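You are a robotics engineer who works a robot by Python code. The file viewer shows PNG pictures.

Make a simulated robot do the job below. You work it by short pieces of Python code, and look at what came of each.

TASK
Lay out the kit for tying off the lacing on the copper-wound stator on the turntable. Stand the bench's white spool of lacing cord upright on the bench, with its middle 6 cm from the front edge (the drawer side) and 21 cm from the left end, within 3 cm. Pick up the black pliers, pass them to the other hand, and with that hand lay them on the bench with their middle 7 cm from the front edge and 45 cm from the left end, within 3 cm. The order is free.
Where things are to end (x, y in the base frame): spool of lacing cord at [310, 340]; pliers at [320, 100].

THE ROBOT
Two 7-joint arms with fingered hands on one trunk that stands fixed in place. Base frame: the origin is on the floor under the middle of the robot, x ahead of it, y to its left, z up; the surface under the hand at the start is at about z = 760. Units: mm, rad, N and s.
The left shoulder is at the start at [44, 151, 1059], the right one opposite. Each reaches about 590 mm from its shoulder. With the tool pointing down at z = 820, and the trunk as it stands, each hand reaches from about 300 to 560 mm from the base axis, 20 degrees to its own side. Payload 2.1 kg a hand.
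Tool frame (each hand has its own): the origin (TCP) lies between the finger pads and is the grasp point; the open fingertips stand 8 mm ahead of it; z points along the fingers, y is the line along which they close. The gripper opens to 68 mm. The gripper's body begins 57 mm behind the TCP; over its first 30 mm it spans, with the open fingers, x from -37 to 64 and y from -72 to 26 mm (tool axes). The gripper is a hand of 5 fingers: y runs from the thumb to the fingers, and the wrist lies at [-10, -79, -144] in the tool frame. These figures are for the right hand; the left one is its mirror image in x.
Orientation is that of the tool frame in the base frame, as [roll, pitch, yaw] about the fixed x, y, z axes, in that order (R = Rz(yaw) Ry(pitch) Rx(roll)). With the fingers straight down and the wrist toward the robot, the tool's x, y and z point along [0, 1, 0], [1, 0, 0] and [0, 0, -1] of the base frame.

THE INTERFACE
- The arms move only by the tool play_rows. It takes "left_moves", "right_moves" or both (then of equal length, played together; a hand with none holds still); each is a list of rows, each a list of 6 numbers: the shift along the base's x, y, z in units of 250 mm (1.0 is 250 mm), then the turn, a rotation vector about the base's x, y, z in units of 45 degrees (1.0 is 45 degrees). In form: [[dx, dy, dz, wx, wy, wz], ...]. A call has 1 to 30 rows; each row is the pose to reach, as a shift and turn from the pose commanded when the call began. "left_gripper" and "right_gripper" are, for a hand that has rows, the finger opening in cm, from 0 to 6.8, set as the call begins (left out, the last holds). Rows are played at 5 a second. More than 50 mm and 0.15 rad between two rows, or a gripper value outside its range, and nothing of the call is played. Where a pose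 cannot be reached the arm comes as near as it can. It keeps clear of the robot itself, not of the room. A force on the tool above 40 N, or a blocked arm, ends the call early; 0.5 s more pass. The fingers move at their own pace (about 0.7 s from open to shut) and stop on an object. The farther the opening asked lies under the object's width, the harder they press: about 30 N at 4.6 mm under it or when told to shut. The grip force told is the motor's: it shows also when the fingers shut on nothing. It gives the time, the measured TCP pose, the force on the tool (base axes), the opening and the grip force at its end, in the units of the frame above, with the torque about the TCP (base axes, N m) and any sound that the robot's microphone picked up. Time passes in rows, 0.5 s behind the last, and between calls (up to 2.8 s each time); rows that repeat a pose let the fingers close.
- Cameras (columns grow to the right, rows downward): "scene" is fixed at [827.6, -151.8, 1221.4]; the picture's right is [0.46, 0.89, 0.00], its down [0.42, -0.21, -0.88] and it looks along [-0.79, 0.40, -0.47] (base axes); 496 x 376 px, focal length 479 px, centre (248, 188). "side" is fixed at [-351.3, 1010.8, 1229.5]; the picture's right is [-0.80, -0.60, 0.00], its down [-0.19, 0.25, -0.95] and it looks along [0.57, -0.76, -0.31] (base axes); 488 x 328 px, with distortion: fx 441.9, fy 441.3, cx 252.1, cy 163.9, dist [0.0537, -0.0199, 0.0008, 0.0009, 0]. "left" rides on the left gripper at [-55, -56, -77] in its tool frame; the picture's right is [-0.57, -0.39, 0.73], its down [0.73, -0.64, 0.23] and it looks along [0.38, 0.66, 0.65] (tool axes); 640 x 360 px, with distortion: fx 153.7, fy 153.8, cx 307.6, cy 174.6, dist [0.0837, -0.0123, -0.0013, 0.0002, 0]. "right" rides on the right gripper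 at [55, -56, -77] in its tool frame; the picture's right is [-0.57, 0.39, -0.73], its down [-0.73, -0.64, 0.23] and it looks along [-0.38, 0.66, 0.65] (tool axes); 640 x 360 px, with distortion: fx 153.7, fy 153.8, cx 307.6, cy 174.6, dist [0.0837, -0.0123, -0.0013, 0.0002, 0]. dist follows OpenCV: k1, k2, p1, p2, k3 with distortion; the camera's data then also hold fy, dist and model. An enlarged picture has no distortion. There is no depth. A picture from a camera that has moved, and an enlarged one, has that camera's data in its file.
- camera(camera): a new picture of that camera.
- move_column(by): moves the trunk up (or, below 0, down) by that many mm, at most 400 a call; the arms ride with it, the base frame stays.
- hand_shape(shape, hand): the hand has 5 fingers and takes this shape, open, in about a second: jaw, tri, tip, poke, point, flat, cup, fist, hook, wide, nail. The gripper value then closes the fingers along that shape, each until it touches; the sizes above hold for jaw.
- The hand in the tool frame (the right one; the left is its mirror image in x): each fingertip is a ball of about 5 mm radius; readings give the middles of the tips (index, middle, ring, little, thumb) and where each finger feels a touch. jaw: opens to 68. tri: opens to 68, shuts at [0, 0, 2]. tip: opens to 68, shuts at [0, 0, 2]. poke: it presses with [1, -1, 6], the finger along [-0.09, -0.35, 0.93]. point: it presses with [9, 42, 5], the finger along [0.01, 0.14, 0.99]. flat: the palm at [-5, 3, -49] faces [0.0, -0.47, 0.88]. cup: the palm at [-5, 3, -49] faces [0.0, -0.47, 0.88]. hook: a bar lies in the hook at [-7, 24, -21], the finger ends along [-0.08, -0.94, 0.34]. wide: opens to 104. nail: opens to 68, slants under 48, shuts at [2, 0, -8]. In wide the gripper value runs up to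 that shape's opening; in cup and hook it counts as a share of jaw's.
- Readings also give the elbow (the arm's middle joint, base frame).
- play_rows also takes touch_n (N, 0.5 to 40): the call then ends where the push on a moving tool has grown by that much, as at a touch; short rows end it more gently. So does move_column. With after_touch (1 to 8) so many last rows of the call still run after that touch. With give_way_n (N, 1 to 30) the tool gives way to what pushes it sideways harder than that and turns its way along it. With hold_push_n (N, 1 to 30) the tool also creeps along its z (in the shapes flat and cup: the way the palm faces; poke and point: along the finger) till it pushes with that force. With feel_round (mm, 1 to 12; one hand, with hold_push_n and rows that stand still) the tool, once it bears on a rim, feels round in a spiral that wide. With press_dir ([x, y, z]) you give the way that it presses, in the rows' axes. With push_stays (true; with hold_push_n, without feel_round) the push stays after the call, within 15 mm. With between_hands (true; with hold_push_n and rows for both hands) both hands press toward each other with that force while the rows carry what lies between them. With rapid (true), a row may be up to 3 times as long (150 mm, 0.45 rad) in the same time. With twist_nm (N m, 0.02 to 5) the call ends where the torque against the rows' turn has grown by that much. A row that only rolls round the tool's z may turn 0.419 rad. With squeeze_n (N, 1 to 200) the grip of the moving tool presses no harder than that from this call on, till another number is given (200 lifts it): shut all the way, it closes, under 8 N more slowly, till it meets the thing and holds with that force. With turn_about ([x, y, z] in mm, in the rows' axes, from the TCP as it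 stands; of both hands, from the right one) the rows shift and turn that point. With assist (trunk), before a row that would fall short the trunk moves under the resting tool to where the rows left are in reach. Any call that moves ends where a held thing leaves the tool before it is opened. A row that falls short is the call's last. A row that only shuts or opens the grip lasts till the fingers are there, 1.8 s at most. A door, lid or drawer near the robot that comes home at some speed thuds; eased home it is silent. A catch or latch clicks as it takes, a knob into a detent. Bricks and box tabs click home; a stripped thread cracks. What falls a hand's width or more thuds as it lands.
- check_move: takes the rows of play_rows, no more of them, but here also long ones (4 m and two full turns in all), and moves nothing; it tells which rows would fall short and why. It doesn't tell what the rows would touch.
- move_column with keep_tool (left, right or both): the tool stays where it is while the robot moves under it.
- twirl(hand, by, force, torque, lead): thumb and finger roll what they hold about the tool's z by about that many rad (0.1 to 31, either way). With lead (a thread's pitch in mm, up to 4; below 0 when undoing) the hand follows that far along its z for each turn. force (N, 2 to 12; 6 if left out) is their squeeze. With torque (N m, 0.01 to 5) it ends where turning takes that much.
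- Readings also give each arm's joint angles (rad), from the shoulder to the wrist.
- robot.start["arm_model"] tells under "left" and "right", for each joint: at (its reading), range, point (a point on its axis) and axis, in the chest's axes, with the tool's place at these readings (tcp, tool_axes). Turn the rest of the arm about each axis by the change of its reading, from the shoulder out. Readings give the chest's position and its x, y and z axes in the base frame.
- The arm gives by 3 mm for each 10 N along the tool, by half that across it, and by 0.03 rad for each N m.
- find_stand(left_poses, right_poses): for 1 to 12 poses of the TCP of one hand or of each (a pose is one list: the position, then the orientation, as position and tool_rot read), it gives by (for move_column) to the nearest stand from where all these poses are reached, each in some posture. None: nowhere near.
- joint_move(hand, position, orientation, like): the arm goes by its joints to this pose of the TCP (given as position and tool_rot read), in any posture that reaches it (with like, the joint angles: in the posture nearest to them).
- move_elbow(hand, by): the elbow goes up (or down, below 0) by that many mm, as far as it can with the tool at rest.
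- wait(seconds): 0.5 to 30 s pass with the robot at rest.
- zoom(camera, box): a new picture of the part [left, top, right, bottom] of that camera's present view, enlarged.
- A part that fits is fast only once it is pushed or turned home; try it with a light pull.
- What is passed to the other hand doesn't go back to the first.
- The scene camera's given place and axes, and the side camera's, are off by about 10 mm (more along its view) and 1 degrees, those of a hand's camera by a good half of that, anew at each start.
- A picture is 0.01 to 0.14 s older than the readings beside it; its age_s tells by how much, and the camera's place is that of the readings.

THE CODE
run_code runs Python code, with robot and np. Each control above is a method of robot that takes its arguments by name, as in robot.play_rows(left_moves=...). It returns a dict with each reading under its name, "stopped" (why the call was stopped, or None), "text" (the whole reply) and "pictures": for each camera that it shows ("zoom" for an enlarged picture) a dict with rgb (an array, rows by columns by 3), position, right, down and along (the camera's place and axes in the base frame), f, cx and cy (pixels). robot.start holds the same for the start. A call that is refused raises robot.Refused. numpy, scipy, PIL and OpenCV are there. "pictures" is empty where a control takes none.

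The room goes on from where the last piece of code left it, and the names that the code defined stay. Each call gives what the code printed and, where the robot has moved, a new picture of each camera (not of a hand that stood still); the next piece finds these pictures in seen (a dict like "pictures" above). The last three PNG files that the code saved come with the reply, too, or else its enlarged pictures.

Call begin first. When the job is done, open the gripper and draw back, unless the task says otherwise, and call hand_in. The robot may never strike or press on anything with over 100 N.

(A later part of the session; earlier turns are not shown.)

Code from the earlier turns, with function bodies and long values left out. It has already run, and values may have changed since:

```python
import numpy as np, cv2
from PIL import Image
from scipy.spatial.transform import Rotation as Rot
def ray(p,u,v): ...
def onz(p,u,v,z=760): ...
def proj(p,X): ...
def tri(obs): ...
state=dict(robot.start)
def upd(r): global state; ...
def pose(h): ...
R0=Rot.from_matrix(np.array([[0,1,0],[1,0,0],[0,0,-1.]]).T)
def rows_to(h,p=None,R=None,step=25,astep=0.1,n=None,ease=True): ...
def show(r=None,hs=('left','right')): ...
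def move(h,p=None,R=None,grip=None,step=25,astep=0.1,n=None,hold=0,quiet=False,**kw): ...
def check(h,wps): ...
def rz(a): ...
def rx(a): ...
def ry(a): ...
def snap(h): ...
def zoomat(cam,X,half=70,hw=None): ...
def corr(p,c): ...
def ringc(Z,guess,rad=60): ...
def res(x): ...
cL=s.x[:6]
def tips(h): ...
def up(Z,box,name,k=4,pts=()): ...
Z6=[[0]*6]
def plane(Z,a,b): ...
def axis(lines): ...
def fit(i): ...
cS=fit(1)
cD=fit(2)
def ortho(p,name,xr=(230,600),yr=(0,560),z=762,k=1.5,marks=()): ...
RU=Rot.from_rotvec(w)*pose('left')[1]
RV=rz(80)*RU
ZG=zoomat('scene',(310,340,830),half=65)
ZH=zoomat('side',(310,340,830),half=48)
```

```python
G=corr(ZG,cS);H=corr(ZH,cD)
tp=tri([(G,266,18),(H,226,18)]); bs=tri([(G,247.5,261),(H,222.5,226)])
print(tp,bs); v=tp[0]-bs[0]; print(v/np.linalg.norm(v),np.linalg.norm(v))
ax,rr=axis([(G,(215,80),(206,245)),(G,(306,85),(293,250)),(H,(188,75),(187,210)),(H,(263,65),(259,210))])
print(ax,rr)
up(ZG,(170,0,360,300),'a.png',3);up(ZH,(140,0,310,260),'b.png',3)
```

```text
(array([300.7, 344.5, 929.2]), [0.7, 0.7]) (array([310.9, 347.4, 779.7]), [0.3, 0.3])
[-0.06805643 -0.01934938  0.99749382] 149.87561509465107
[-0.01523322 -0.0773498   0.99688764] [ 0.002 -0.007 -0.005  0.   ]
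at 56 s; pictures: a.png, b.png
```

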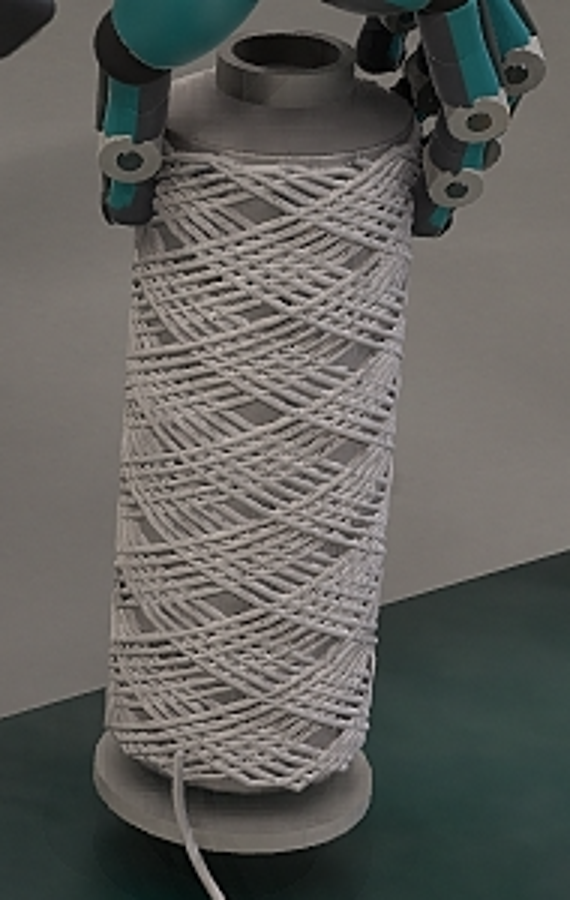

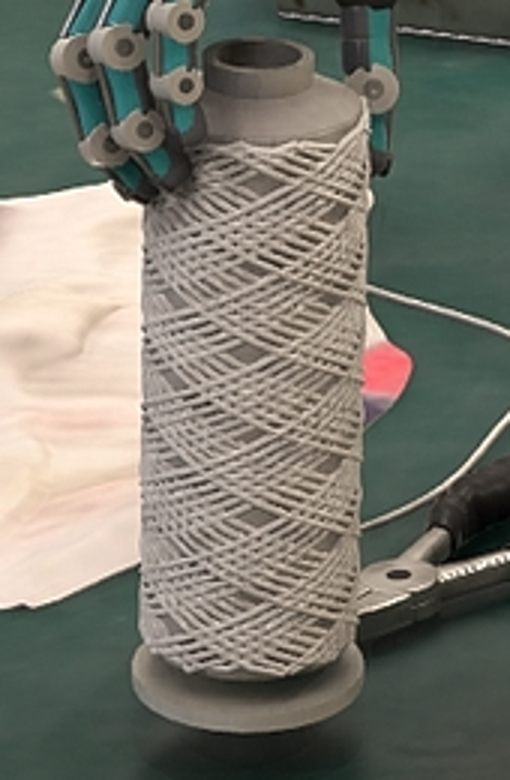

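```python
ax=np.array([-0.055,-0.035,1]);ax/=np.linalg.norm(ax)
w=np.cross(ax,[0,0,1]); w=w/np.linalg.norm(w)*np.arccos(ax[2])
RW=Rot.from_rotvec(w)*pose('left')[1]
r=move('left',(310.5,342,897),RW,n=4,hold=2)
r=move('left',(310.5,342,872),RW,n=12,touch_n=3)
print(r['text'])
ZG=zoomat('scene',(310,340,820),half=65)
ZH=zoomat('side',(310,340,820),half=48)
```

```text
left [310.7, 342.9, 896.7] [-3.125, -0.311, 2.605] F [0.3, 0.3, -2.2] T [0.01, 0.03, -0.01] w 32.6 g 22.3 elbow [128.4, 344.3, 1111.8] q [-0.695, 1.972, 0.539, 1.967, 1.119, -1.56, 1.677]
STOPPED stopped in row 8 (left hand): the force on the tool changed by as much as was asked; the commanded pose now lies on the row's line, as far along as the tool got
left [310.1, 341.7, 884.8] [-3.134, -0.315, 2.61] F [-0.6, 0.1, -0.9] T [-0.02, -0.01, -0.01] w 32.4 g 22.7 elbow [134.7, 343.1, 1107.2] q [-0.742, 1.991, 0.529, 1.96, 1.096, -1.525, 1.719]
clock: 59.1
left_position: [310.1, 341.7, 884.8]
left_tool_rot: [-3.134, -0.315, 2.61]
left_wrist_force: [-0.6, 0.1, -0.9]
left_wrist_torque: [-0.02, -0.01, -0.01]
left_width: 32.4
left_grasp_force: 22.7
left_shape: jaw
left_fingertips: [[-3.6, 23.8, 3.6], [6.6, 25.9, 3.1], [17.7, 21.7, -0.4], [28.6, 20.5, -8.4], [-0.3, -26.4, 2.3]]
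left_touch: [[-2.2, 22.0, 2.9], [6.1, 22.6, 3.3], [16.7, 18.7, 0.4], -, [0.5, -24.0, 1.9]]
left_joint angles: [-0.742, 1.991, 0.529, 1.96, 1.096, -1.525, 1.719]
left_elbow: [134.7, 343.1, 1107.2]
right_position: [329.3, -171.5, 1049.2]
right_tool_rot: [3.141, -0.005, 1.57]
right_wrist_force: [0.3, -0.4, 0.0]
right_wrist_torque: [0.0, 0.0, -0.02]
right_width: 67.5
right_grasp_force: 0.1
right_shape: jaw
right_fingertips: [[3.6, 37.6, 1.6], [-7.6, 38.4, 2.6], [-18.3, 39.1, -0.6], [-28.2, 36.7, -13.7], [-0.2, -38.4, 0.2]]
right_joint angles: [1.979, 1.121, -1.229, 2.149, -1.679, 1.669, -2.142]
right_elbow: [150.7, -334.9, 1101.1]
left joints allow a turn about the tool's z of: [2.793, -1.571]
trunk travel left (down, up): [-300.0, 604.0]
chest position: [29.0, 1.5, 1061.0]
chest axes: [[0.9937, 0.0, -0.1116], [0.0, 1.0, -0.0005], [0.1116, 0.0005, 0.9937]]
stopped in row 8 (left hand): the force on the tool changed by as much as was asked; the commanded pose now lies on the row's line, as far along as the tool got
at 59 s; pictures: scene, left, side, 129_zoom.png, 131_zoom.png
```

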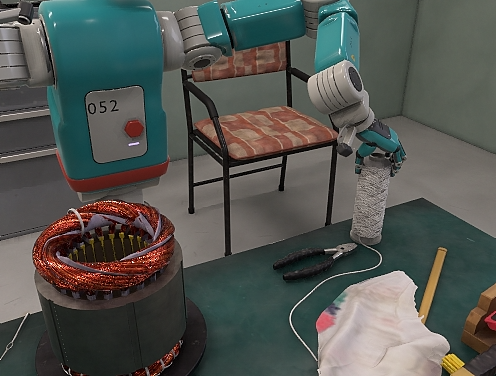

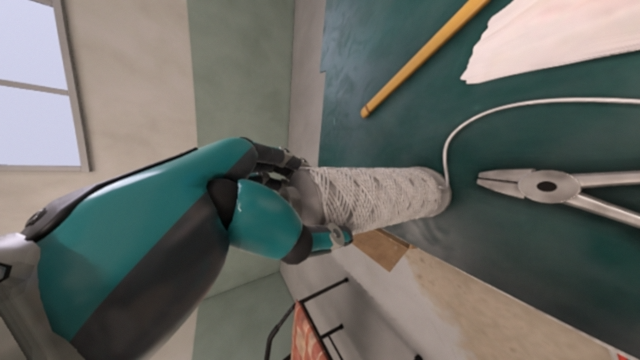

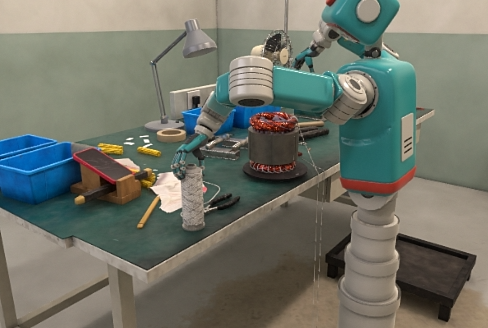

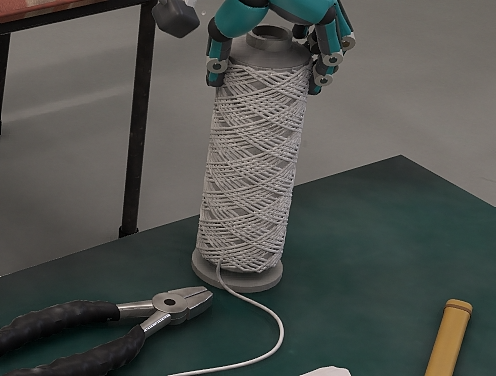

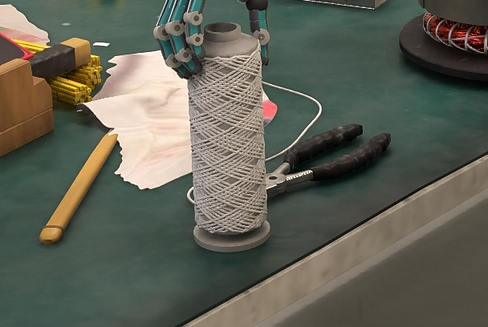

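```python
G=corr(ZG,cS);H=corr(ZH,cD)
tp=tri([(G,271,33),(H,223,28)]); bs=tri([(G,237.5,266),(H,232,231)])
print(tp,bs); v=tp[0]-bs[0]; print(v/np.linalg.norm(v),np.linalg.norm(v))
r=upd(robot.wait(seconds=1.5)); print(r['left_mean force'])
r=upd(robot.play_rows(left_moves=[[0,0,-1.2/250,0,0,0]]*5)); print(r['left_mean force'],r['left_position'])
```

```text
(array([305.1, 344.5, 912.1]), [0.2, 0.2]) (array([308.5, 342.1, 764.4]), [0.1, 0.1])
[-0.0230105   0.01624271  0.99960327] 147.7586207298918
[0.1, -0.13, -1.27]
[0.42, -0.52, 1.18] [310.3, 341.2, 884.4]
at 62 s; pictures: scene, side
```

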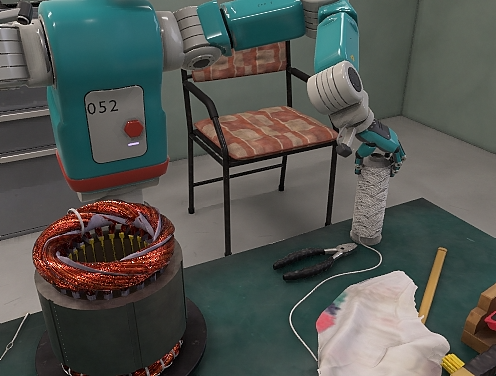

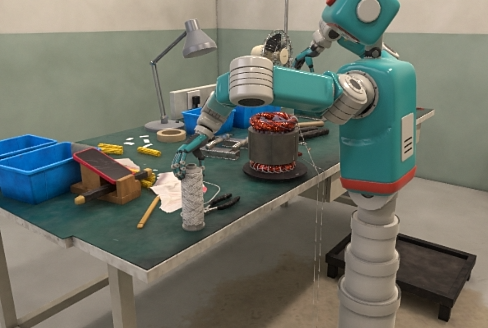

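```python
r=upd(robot.play_rows(left_moves=Z6*4,left_gripper=0,squeeze_n=4)); show(r,('left',))
r=upd(robot.play_rows(left_moves=Z6*4,left_gripper=5.2)); show(r,('left',)); print(r.get('left_touch'))
r=upd(robot.play_rows(left_moves=Z6*4,left_gripper=6.8)); show(r,('left',)); print(r.get('left_touch'))
ZG=zoomat('scene',(310,340,830),half=65)
ZH=zoomat('side',(310,340,830),half=48)
```

```text
left [310.3, 341.3, 886.4] [-3.134, -0.315, 2.61] F [1.7, -0.5, 0.7] T [0.0, 0.01, 0.02] w 40.8 g 4.5 elbow [135.0, 344.7, 1106.3] q [-0.745, 1.993, 0.529, 1.958, 1.094, -1.524, 1.721]
left [310.2, 341.3, 886.3] [-3.134, -0.315, 2.61] F [0.4, 0.1, 0.0] T [0.02, 0.01, 0.0] w 51.9 g 0.1 elbow [135.0, 344.7, 1106.3] q [-0.745, 1.993, 0.529, 1.958, 1.094, -1.524, 1.721]
None
left [310.2, 341.3, 886.3] [-3.134, -0.315, 2.61] F [0.0, -0.3, 0.4] T [0.02, -0.03, 0.02] w 63.3 g 0.0 elbow [135.0, 344.7, 1106.3] q [-0.745, 1.993, 0.529, 1.958, 1.094, -1.524, 1.721]
None
at 70 s; pictures: scene, left, side, 140_zoom.png, 142_zoom.png
```

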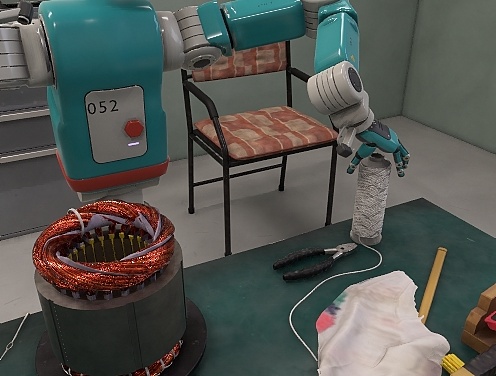

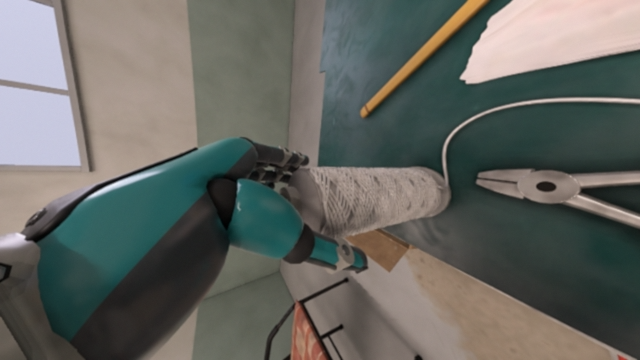

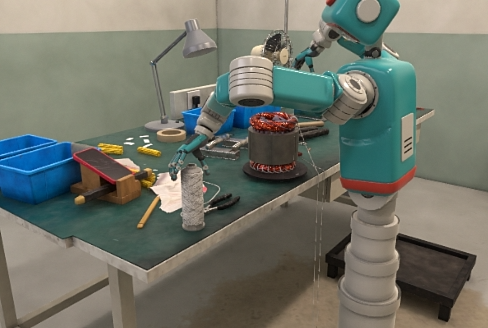

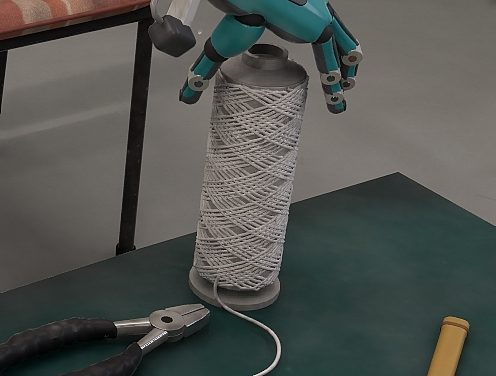

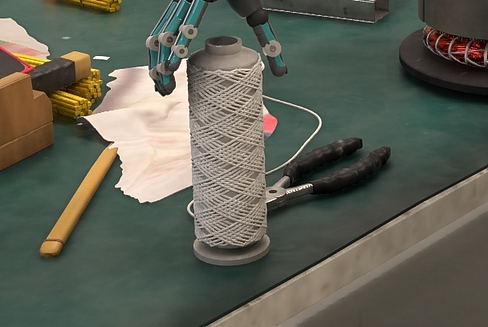

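```python
r=move('left',(310,341,960),RW,step=10)
r=move('left',(310,290,985),rz(20)*R0,step=20,astep=0.07)
r=move('left',(320,235,950),R0,step=20,astep=0.07,hold=2)
ZP=zoomat('left',(333,235,765),half=70)
ortho(corr(ZP,cL),'a.png',xr=(280,420),yr=(130,350),z=768,k=4)
```

```text
left [310.3, 343.7, 959.2] [-3.135, -0.305, 2.61] F [1.0, -0.1, 0.0] T [-0.01, -0.01, -0.04] w 63.3 g 0.0 elbow [117.8, 344.9, 1125.6] q [-0.485, 1.965, 0.576, 1.957, 1.223, -1.707, 1.531]
left [310.6, 288.2, 982.4] [-3.137, -0.002, 1.916] F [-1.1, -0.8, -0.2] T [-0.01, 0.0, -0.02] w 63.3 g 0.0 elbow [64.4, 370.4, 1062.4] q [-0.187, 1.538, 0.672, 2.232, 1.243, -1.524, 0.949]
left [319.2, 234.0, 950.7] [-3.141, 0.002, 1.573] F [0.3, 0.6, 0.2] T [-0.02, 0.0, 0.0] w 63.3 g 0.0 elbow [78.4, 369.4, 1079.5] q [-0.29, 1.649, 0.555, 2.318, 1.248, -1.187, 0.871]
Traceback (most recent call last):
  File "code29", line 6, in <module>
    ortho(corr(ZP,cL),'a.png',xr=(280,420),yr=(130,350),z=768,k=4)
    ~~~~~^^^^^^^^^^^^^^^^^^^^^^^^^^^^^^^^^^^^^^^^^^^^^^^^^^^^^^^^^
  File "code21", line 17, in ortho
    r_=int((xr[1]-x)*k); im[r_,::3]=(255,255,0); cv2.putText(im,str(x),(2,r_-2),0,.4,(255,255,0))
                         ~~^^^^^^^^
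IndexError: index 560 is out of bounds for axis 0 with size 560
at 77 s; pictures: scene, left, side, 148_zoom.png
```

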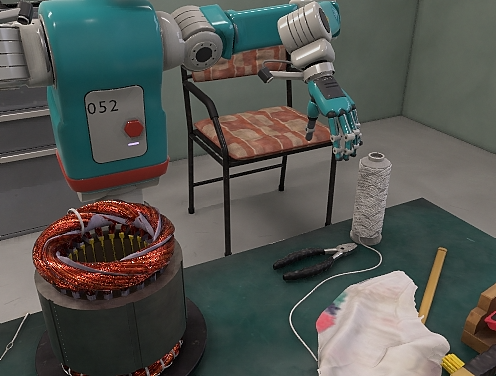

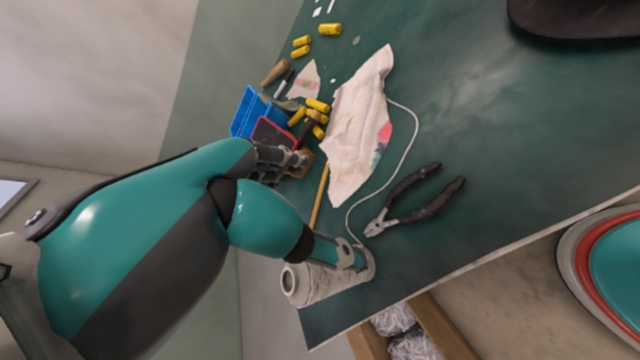

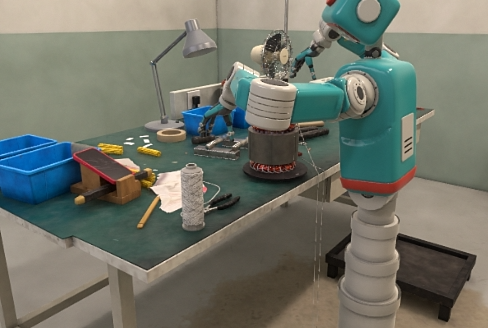

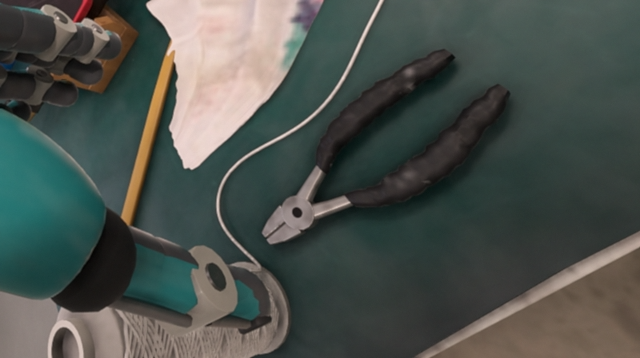

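```python
ortho(corr(ZP,cL),'a.png',xr=(281,420),yr=(131,350),z=768,k=4)
r=move('left',(325,215,860),R0,step=15,hold=2)
ZQ=zoomat('left',(333,235,765),half=90)
ortho(corr(ZQ,cL),'b.png',xr=(281,420),yr=(131,350),z=768,k=4)
Image.fromarray(ZQ['rgb']).save('c.png')
```

```text
left [324.9, 213.6, 861.7] [3.141, 0.0, 1.565] F [-0.5, -0.4, 0.3] T [0.02, 0.0, 0.0] w 63.3 g 0.1 elbow [117.3, 355.1, 1091.2] q [-0.733, 1.859, 0.471, 2.304, 0.756, -0.86, 1.318]
at 79 s; pictures: scene, left, side, a.png, b.png, c.png
```

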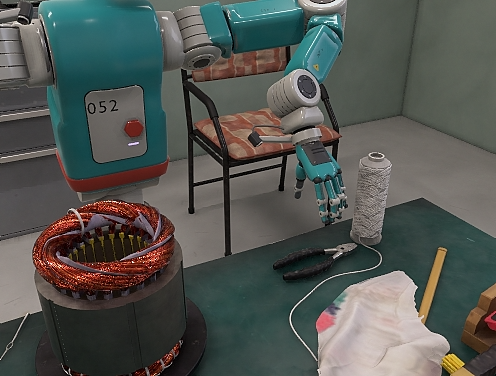

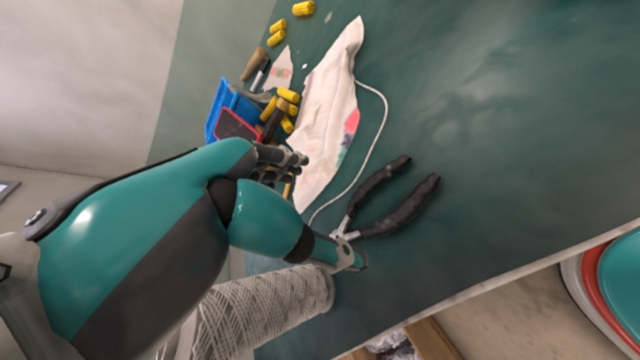

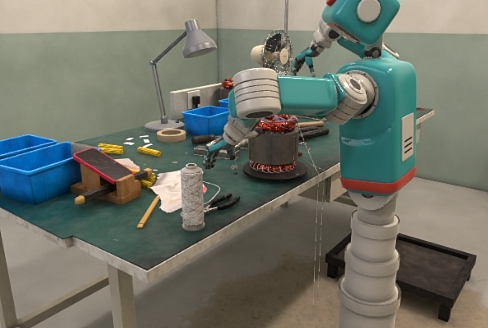

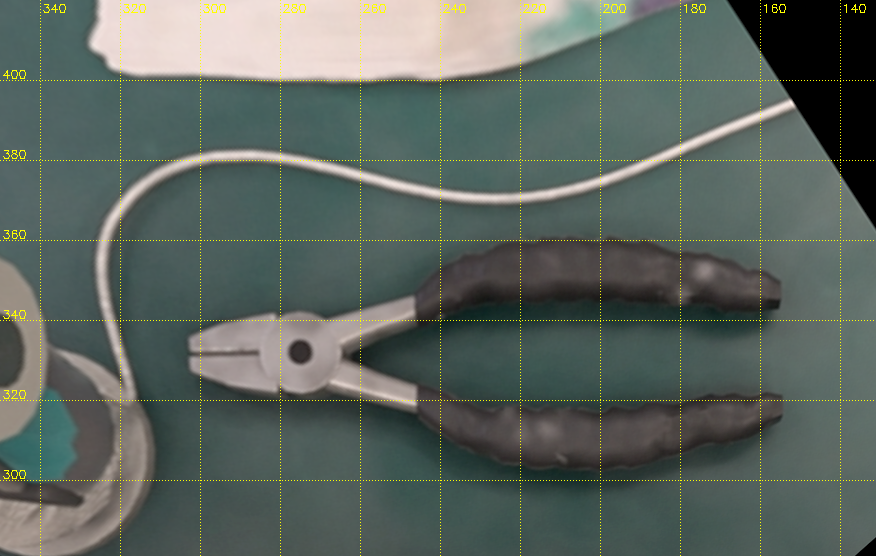

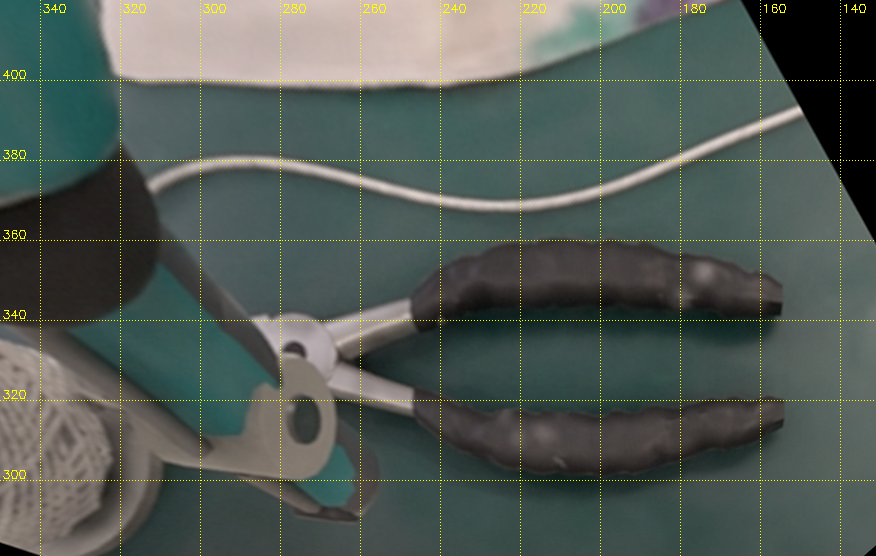

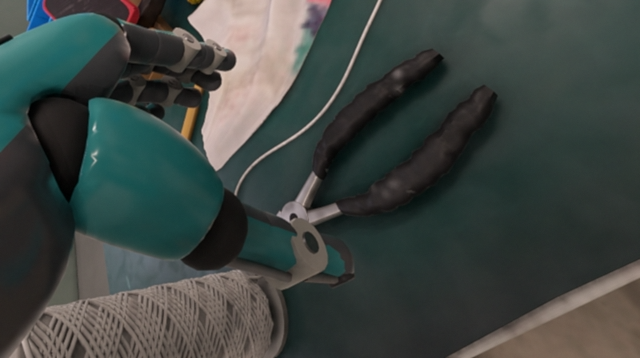

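```python
r=move('left',(332,222,792),R0,grip=6.8,step=12,hold=3,squeeze_n=200)
print(r['left_fingertips'])
ZQ=zoomat('left',(333,222,770),half=110)
ZG=zoomat('scene',(333,230,780),half=40)
ZH=zoomat('side',(333,222,780),half=28)
T=tips('left')
for Z in (corr(ZQ,cL),corr(ZG,cS),corr(ZH,cD)): print([proj(Z,t).round().tolist() for t in T])
```

```text
left [334.2, 222.2, 790.9] [-3.14, 0.001, 1.574] F [0.0, -0.1, 0.5] T [0.02, -0.01, -0.02] w 63.3 g 0.0 elbow [152.1, 338.8, 1080.1] q [-1.038, 2.046, 0.422, 2.11, 0.356, -0.677, 1.731]
[[-4.3, 37.6, 1.6], [7.3, 38.9, 2.0], [18.2, 39.0, 0.4], [29.3, 37.9, -12.0], [0.5, -39.4, 0.4]]
[[278.0, 104.0], [266.0, 119.0], [253.0, 133.0], [223.0, 144.0], [353.0, 257.0]]
[[287.0, 232.0], [319.0, 226.0], [348.0, 213.0], [379.0, 170.0], [166.0, 103.0]]
[[156.0, 100.0], [136.0, 109.0], [119.0, 113.0], [103.0, 95.0], [284.0, 141.0]]
at 81 s; pictures: scene, left, side, 156_zoom.png, 158_zoom.png, 160_zoom.png
```

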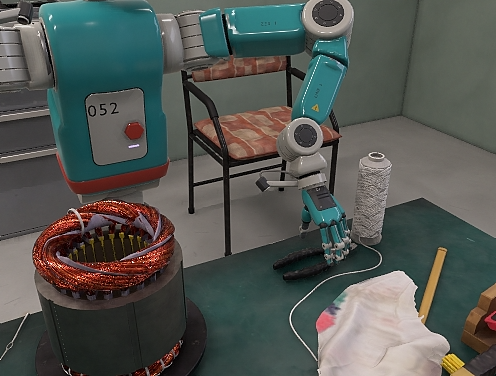

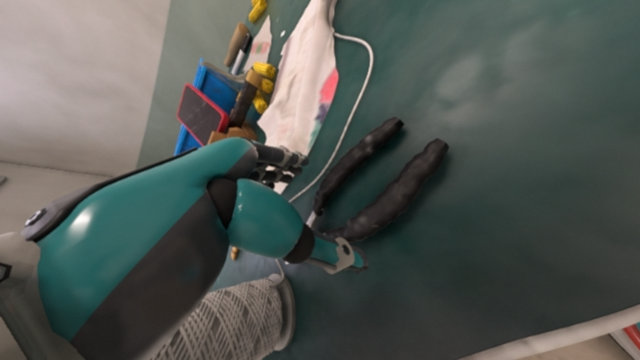

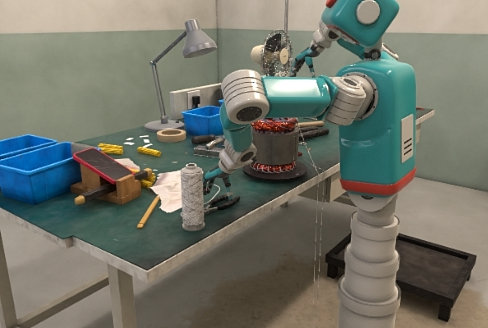

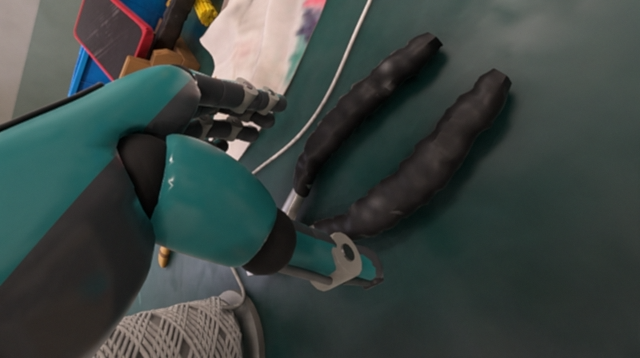

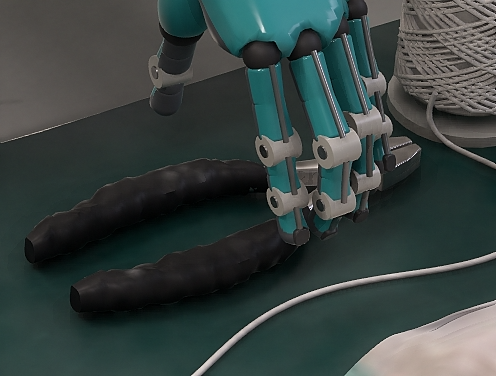

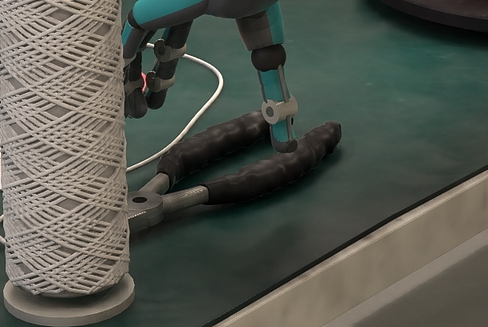

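```python
r=move('left',(332,221,782),R0,n=3,hold=1)
r=move('left',(332,221,762),R0,n=10,touch_n=3)
print(r.get('left_touch'))
ZQ=zoomat('left',(333,222,770),half=110)
ZG=zoomat('scene',(333,230,780),half=40)
ZH=zoomat('side',(333,222,780),half=28)
```

```text
left [331.0, 221.4, 782.4] [3.141, 0.001, 1.574] F [-0.4, 0.6, 0.2] T [0.0, -0.03, -0.01] w 63.3 g 0.0 elbow [159.9, 334.3, 1079.1] q [-1.094, 2.086, 0.412, 2.089, 0.267, -0.675, 1.838]
STOPPED stopped in row 9 (left hand): the force on the tool changed by as much as was asked; the commanded pose now lies on the row's line, as far along as the tool got
left [330.0, 223.0, 768.7] [3.141, 0.001, 1.574] F [0.2, -0.2, 0.6] T [0.01, 0.0, 0.01] w 63.3 g 0.1 elbow [179.0, 323.1, 1079.6] q [-1.171, 2.197, 0.349, 2.018, 0.096, -0.658, 2.082]
None
at 84 s; pictures: scene, left, side, 165_zoom.png, 167_zoom.png, 169_zoom.png
```

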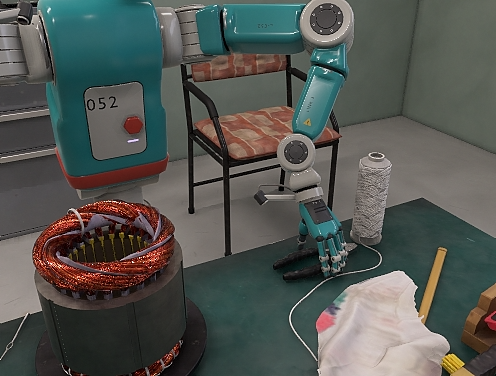

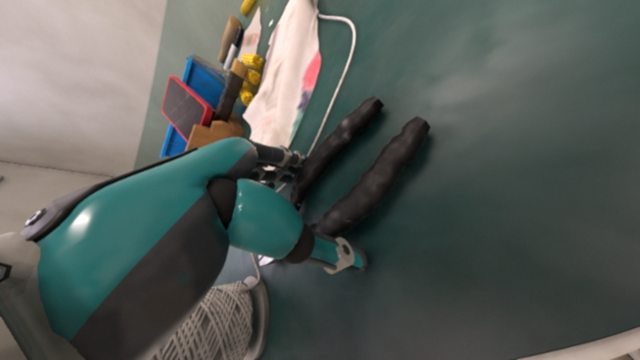

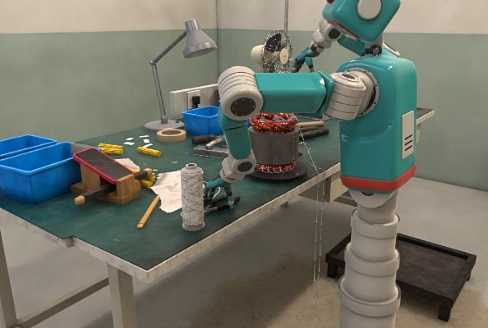

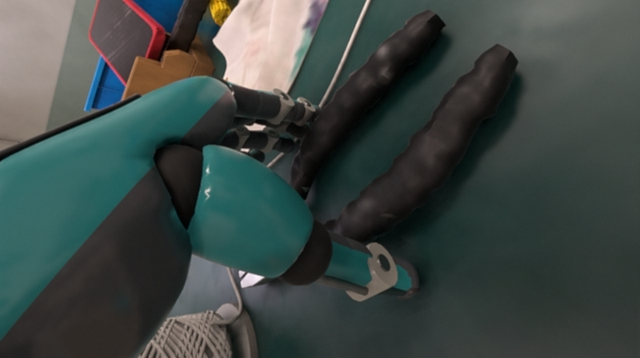

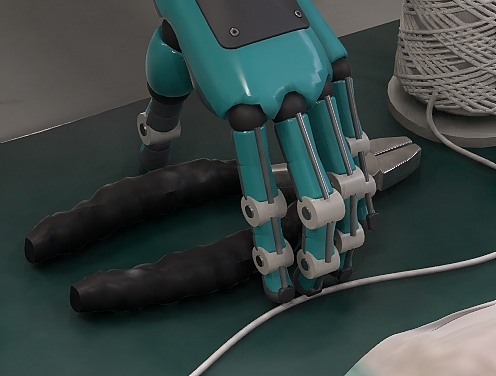

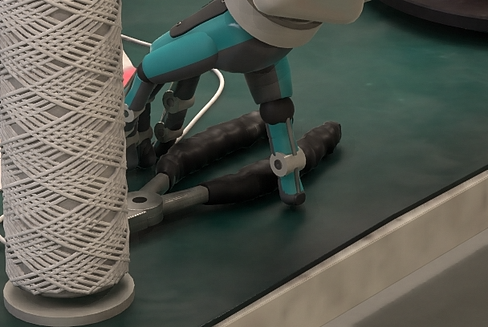

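```python
def fing(h='left'):
    print(h,'tips',state[h+'_fingertips'],'touch',lastr.get(h+'_touch'))
lastr=upd(robot.play_rows(left_moves=[[1/250,-1/250,0.5/250,0,0,0]]*2))
lastr=upd(robot.play_rows(left_moves=Z6*6,left_gripper=0,squeeze_n=7)); show(lastr,('left',)); fing()
lastr=upd(robot.play_rows(left_moves=Z6*5,left_gripper=0,squeeze_n=25)); show(lastr,('left',)); fing(); print(lastr['left_mean force'])
ZQ=zoomat('left',(333,222,770),half=110)
ZG=zoomat('scene',(333,230,780),half=40)
ZH=zoomat('side',(333,222,780),half=28)
```

```text
left [332.0, 222.0, 767.0] [3.141, -0.004, 1.57] F [-0.5, 0.7, -0.4] T [-0.01, 0.02, -0.01] w 51.2 g 7.1 elbow [179.2, 322.2, 1083.2] q [-1.166, 2.204, 0.347, 2.018, 0.103, -0.658, 2.077]
left tips [[-4.0, 31.4, 3.2], [7.3, 30.2, 2.8], [18.2, 26.3, -0.8], [27.6, 27.2, -7.8], [0.2, -29.9, 2.0]] touch [[-3.5, 29.0, 3.2], [5.8, 27.2, 1.6], [16.4, 23.3, 1.6], None, [-0.5, -26.7, 2.0]]
left [332.1, 222.1, 766.9] [-3.14, -0.004, 1.57] F [-1.5, 1.1, 0.3] T [0.04, 0.04, -0.02] w 38.5 g 25.2 elbow [179.2, 322.2, 1083.2] q [-1.166, 2.206, 0.347, 2.018, 0.105, -0.658, 2.077]
left tips [[-3.7, 30.5, 2.9], [7.4, 29.9, 1.6], [17.8, 25.1, 0.2], [27.8, 26.3, -7.9], [-0.3, -27.5, 1.4]] touch [[-4.1, 29.1, 2.1], [5.9, 27.0, 1.7], [17.2, 22.4, 0.5], None, [0.3, -26.0, 1.6]]
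[-0.82, 0.7, 0.11]
at 88 s; pictures: scene, left, side, 175_zoom.png, 177_zoom.png, 179_zoom.png
```

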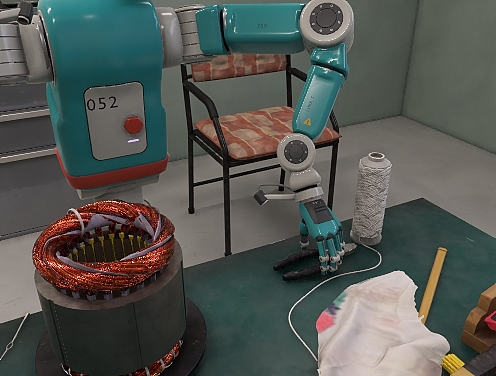

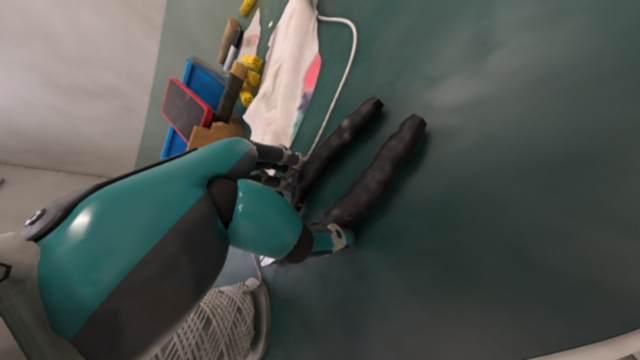

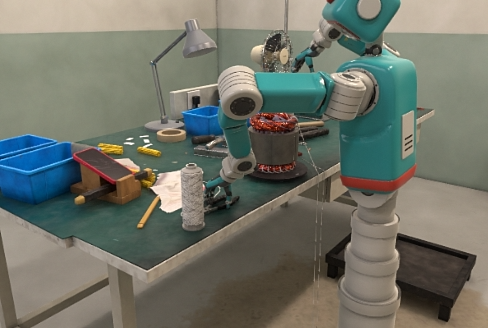

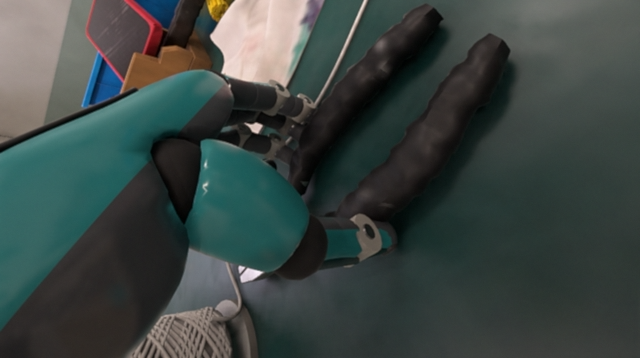

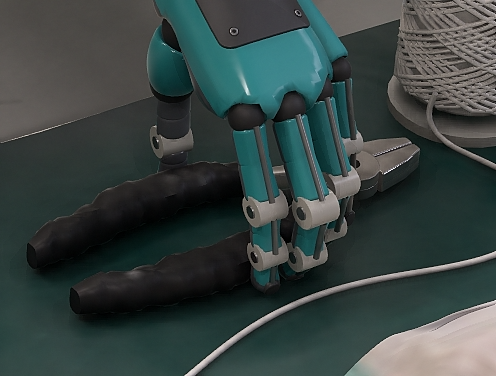

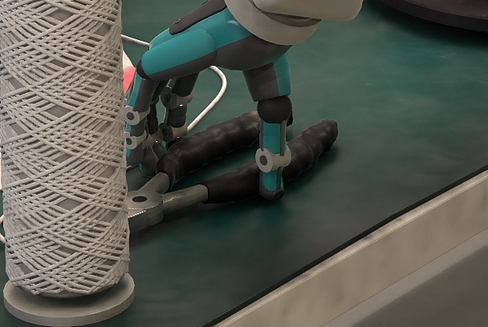

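```python
lastr=move('left',(332,214,790),R0,step=4,hold=3); fing()
def avg(h,n=25):
    F=[];T=[]
    for i in range(n):
        r=upd(robot.wait(seconds=0.5)); F.append(r[h+'_mean force']);T.append(r[h+'_wrist_torque'])
    return np.mean(F,0).round(3),np.mean(T,0).round(4),(np.std(T,0)/np.sqrt(n)).round(4)
print(avg('left',20))
ZQ=zoomat('left',(333,214,790),half=110)
ZG=zoomat('scene',(333,222,790),half=40)
ZH=zoomat('side',(333,214,790),half=28)
```

```text
left [331.5, 212.2, 791.5] [3.141, -0.004, 1.57] F [-0.2, 0.7, -0.7] T [0.02, 0.04, 0.03] w 38.5 g 25.3 elbow [180.9, 317.2, 1102.3] q [-0.998, 2.244, 0.264, 2.122, 0.194, -0.679, 2.066]
left tips [[-3.7, 30.5, 2.9], [7.4, 29.9, 1.6], [17.8, 25.1, 0.2], [27.8, 26.3, -7.9], [-0.3, -27.5, 1.4]] touch [[-4.6, 30.0, 1.7], [6.6, 27.8, 1.9], [17.2, 21.5, 0.6], None, [-0.3, -26.4, 1.0]]
(array([-0.066, -0.084, -1.894]), array([ 0.001 ,  0.0055, -0.008 ]), array([0.005 , 0.0031, 0.0044]))
at 101 s; pictures: scene, left, side, 203_zoom.png, 205_zoom.png, 207_zoom.png
```

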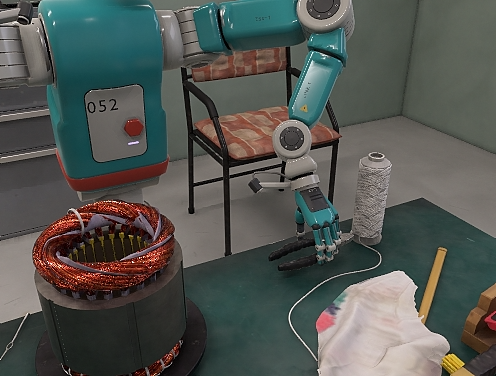

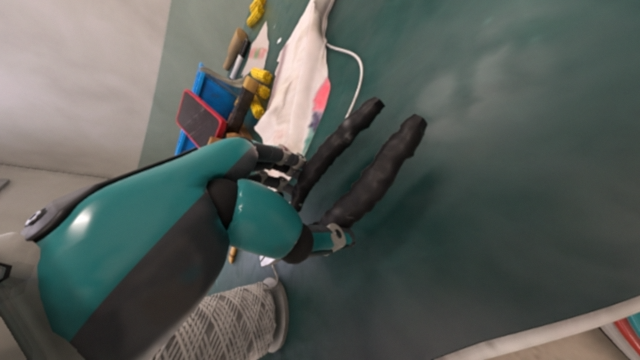

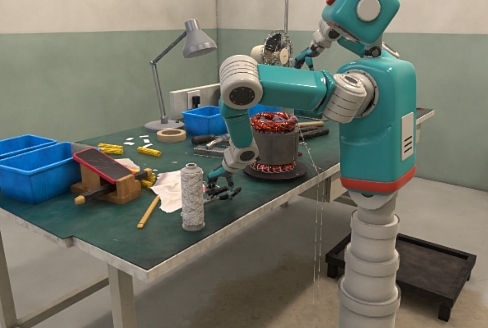

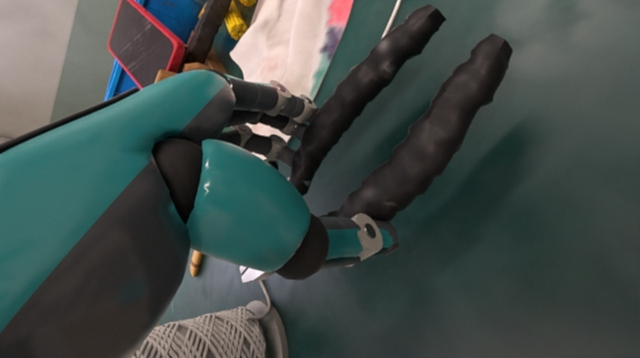

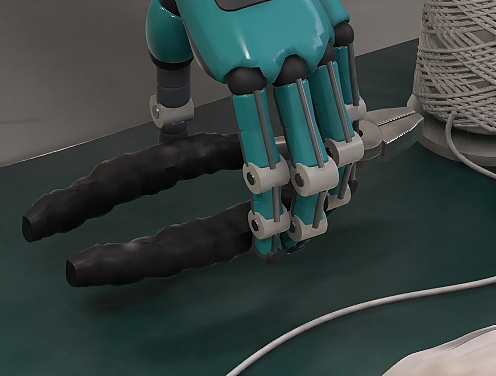

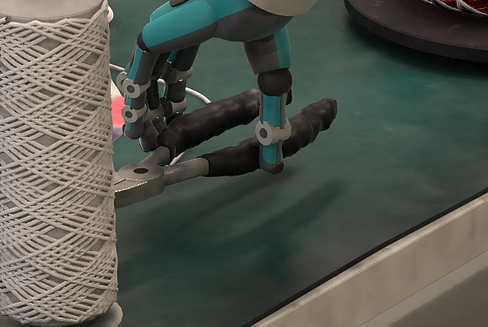

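```python
lastr=move('left',(332,175,850),R0,step=10)
lastr=move('left',(340,175,990),R0,step=14,hold=1); fing()
AM=robot.start['arm_model']
def chest(): return np.array(state['chest position']),np.array(state['chest axes']).T
def fk(h,q,full=False):
    m=AM[h]; Rr=np.eye(3); t=np.zeros(3); pts=[];axs=[]
    for i in range(7):
        a=np.array(m['axis'][i]);a=a/np.linalg.norm(a); p=np.array(m['point'][i])
        pts.append(Rr@p+t); axs.append(Rr@a)
        Ri=Rot.from_rotvec(a*(q[i]-m['at'][i])).as_matrix()
        t=Rr@(p-Ri@p)+t; Rr=Rr@Ri
    c,C=chest()
    P=c+C@(Rr@np.array(m['tcp'])+t); M=C@Rr@np.array(m['tool_axes']).T
    if full: return P,M,np.array([c+C@p for p in pts]),np.array([C@a for a in axs])
    return P,M
for h in ('left','right'):
    P,M,pts,_=fk(h,state[h+'_joint angles'],True); print(P.round(1),Rot.from_matrix(M).as_euler('xyz').round(3),pts.round(), state[h+'_position'],state[h+'_elbow'])
def ik(h,p,R,q0,it=60,center=0.05):
    lim=np.array(AM[h]['range']); q=np.array(q0,float); mid=lim.mean(1); half=(lim[:,1]-lim[:,0])/2
    for k in range(it):
        P,M,pts,axs=fk(h,q,True)
        e=np.r_[(np.array(p)-P)/300,Rot.from_matrix(R.as_matrix()@M.T).as_rotvec()]
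        J=np.r_[np.cross(axs,P-pts).T/300,axs.T]
        Jp=J.T@np.linalg.inv(J@J.T+1e-3*np.eye(6))
        g=-((q-mid)/half)**5/half
        dq=Jp@e+(np.eye(7)-Jp@J)@g*(center*6 if k<it-8 else 0)
        dq*=min(1,0.4/np.abs(dq).max()); q=np.clip(q+dq,lim[:,0],lim[:,1])
    return q,np.linalg.norm(e),np.min(np.minimum(q-lim[:,0],lim[:,1]-q)),pts
def frame(y,z):
    z=np.array(z,float);z/=np.linalg.norm(z);y=np.array(y,float);y-=z*(y@z);y/=np.linalg.norm(y)
    return Rot.from_matrix(np.array([np.cross(y,z),y,z]).T)
FL=Rot.from_euler('x',180,degrees=True)
rng=np.random.default_rng(0)
def best(h,p,R,n=4):
    lim=np.array(AM[h]['range']); out=[]
    for s in [state[h+'_joint angles']]+[np.r_[rng.uniform(0,1.2),rng.uniform(.3,1.3),rng.uniform(-1,1),1.7,rng.uniform(-2,2),rng.uniform(-1.3,1.3),rng.uniform(-2,2)] for _ in range(n)]:
        q,e,m,pts=ik(h,p,R,s,40)
        if e<0.01: out.append((m,q,pts))
    return out
for ang in range(0,360,45):
    RL=ry(ang)*frame((1,0,0),(0,-1,0)); RR=RL*FL
    p=np.array([360,30,1080.])
    print('ang',ang,'yL',RL.apply([0,1,0]).round(2))
    for h,R in (('left',RL),('right',RR)):
        o=best(h,p,R,3)
        for m,q,pts in sorted(o,key=lambda t:-t[0])[:2]: print('  ',h,round(m,2),q.round(2),'elbow',pts[3].round())
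```

```text
left [332.1, 176.0, 849.6] [3.139, 0.005, 1.568] F [-1.3, 0.1, -1.5] T [0.0, 0.0, 0.01] w 37.8 g 25.6 elbow [180.8, 298.3, 1146.7] q [-0.763, 2.351, 0.284, 2.292, 0.48, -0.738, 1.998]
left [340.8, 176.4, 988.6] [-3.139, -0.001, 1.572] F [-0.3, 0.1, -1.6] T [0.04, -0.04, 0.01] w 37.8 g 25.4 elbow [107.5, 303.3, 1205.1] q [-0.175, 2.323, 0.356, 2.248, 1.491, -0.764, 1.194]
left tips [[-2.6, 30.6, 3.1], [7.2, 29.1, 3.3], [17.5, 24.1, 0.1], [27.8, 26.3, -7.9], [-0.3, -27.5, 1.4]] touch [[-2.8, 30.7, 3.3], [7.2, 27.1, 3.4], [17.0, 21.5, 1.3], None, [0.6, -26.2, 2.3]]
[336.7 173.2 992.2] [ 3.140e+00 -2.000e-03  1.571e+00] [[  43.   89. 1065.]
 [  43.  148. 1065.]
 [  56.  196. 1108.]
 [ 109.  302. 1209.]
 [ 170.  271. 1194.]
 [ 257.  183. 1136.]
 [ 290.  183. 1092.]] [340.8, 176.4, 988.6] [107.5, 303.3, 1205.1]
[ 325.7 -173.6 1051.5] [ 3.138 -0.009  1.571] [[  43.  -94. 1065.]
 [  43. -153. 1065.]
 [  70. -212. 1073.]
 [ 151. -340. 1105.]
 [ 195. -300. 1141.]
 [ 246. -185. 1195.]
 [ 279. -184. 1151.]] [330.0, -172.9, 1050.2] [151.2, -340.5, 1105.5]
ang 0 yL [1. 0. 0.]
   left 0.33 [ 2.    1.11 -1.93  2.19 -0.78 -0.18 -2.27] elbow [ 158.  334. 1095.]
   left 0.33 [ 0.67  0.4  -0.12  2.19 -1.97  1.04 -1.74] elbow [173. 232. 908.]
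   right 0.37 [ 1.7   0.34 -1.49  0.93 -0.03  1.63  0.09] elbow [ 257. -203. 1073.]
   right 0.32 [ 1.5   0.28 -0.99  0.93 -0.44  1.69  0.3 ] elbow [ 258. -193. 1041.]
ang 45 yL [ 0.71  0.   -0.71]
   left 0.47 [ 1.21  0.86 -0.66  2.04 -1.56  1.05 -0.94] elbow [ 191.  304. 1014.]
   left 0.47 [ 1.19  0.84 -0.63  2.04 -1.58  1.08 -0.94] elbow [ 192.  301. 1010.]
   right 0.63 [ 1.42  0.41 -1.24  1.12  0.11  1.38  0.69] elbow [ 249. -218. 1019.]
   right 0.59 [ 1.18  0.25 -0.7   1.12 -0.38  1.42  0.98] elbow [ 243. -192.  980.]
ang 90 yL [ 0.  0. -1.]
   left 0.49 [ 1.39  0.67 -0.69  1.66 -1.2   1.52 -0.56] elbow [ 223.  271. 1034.]
   left 0.47 [ 1.5   0.75 -0.88  1.66  2.05 -1.4   2.53] elbow [ 217.  283. 1052.]
   right 0.96 [ 1.26  0.59 -1.24  1.56  0.49  0.84  1.  ] elbow [ 224. -256.  993.]
   right 0.8 [ 0.93  0.39 -0.7   1.56 -0.23  0.79  1.51] elbow [ 210. -222.  938.]
ang 135 yL [-0.71  0.   -0.71]
   left 0.3 [ 1.59  0.57 -1.    1.21 -0.7   1.71 -0.24] elbow [ 239.  249. 1062.]
   left 0.01 [-0.98  2.56  1.05  1.21  0.02  1.53 -0.73] elbow [ 221.  251. 1145.]
   right 0.54 [ 0.94  0.63 -0.86  1.97  0.38  0.07  1.63] elbow [ 194. -266.  951.]
   right 0.54 [ 0.95  0.63 -0.87  1.97  0.42  0.07  1.59] elbow [ 194. -267.  952.]
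ang 180 yL [-1.  0. -0.]
   left 0.18 [ 1.5   0.45 -0.99  0.94 -0.36  1.83  0.3 ] elbow [ 248.  224. 1042.]
   right 0.34 [ 0.77  0.28 -0.39  2.17  0.86 -0.98  1.59] elbow [ 192. -205.  912.]
   right 0.34 [ 1.06  0.67 -0.81  2.17 -2.4   0.62 -1.07] elbow [ 202. -274.  973.]
ang 225 yL [-0.71  0.    0.71]
   left 0.46 [ 1.48  0.6  -1.36  1.13  0.25  1.54  0.68] elbow [ 235.  251. 1033.]
   left 0.26 [ 1.04  0.11 -0.05  1.13  2.32 -1.74 -1.81] elbow [234. 171. 958.]
   right 0.48 [ 1.16  0.46 -0.58  2.03  1.22 -1.28  2.36] elbow [ 229. -238.  983.]
   right 0.48 [ 1.49  0.73 -1.04  2.03 -1.75  0.89 -0.66] elbow [ 220. -282. 1045.]
ang 270 yL [-0.  0.  1.]
   left 0.95 [ 0.91  0.6  -0.66  1.56 -0.08  0.93  1.52] elbow [193. 260. 949.]
   left 0.56 [ 0.73  0.16 -0.06  1.56  2.3  -1.16 -1.1 ] elbow [191. 182. 906.]
   right 0.87 [ 1.73  0.63 -1.23  1.64 -1.03  1.13 -0.55] elbow [ 233. -262. 1084.]
   right 0.77 [ 1.62  0.58 -1.06  1.64 -1.15  1.23 -0.49] elbow [ 238. -255. 1066.]
ang 315 yL [0.71 0.   0.71]
   left 0.53 [ 1.17  0.99 -1.16  1.98 -2.22 -0.39 -1.81] elbow [ 169.  319. 1007.]
   left 0.2 [-0.95  2.33  0.66  1.98  1.59  1.05  1.02] elbow [ 193.  297. 1128.]
   right 0.54 [ 1.76  0.45 -1.34  1.19 -0.52  1.47 -0.31] elbow [ 249. -227. 1088.]
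   right 0.4 [ 1.56  0.37 -0.94  1.19 -0.84  1.61 -0.14] elbow [ 255. -213. 1055.]
at 105 s; pictures: scene, left, side
```

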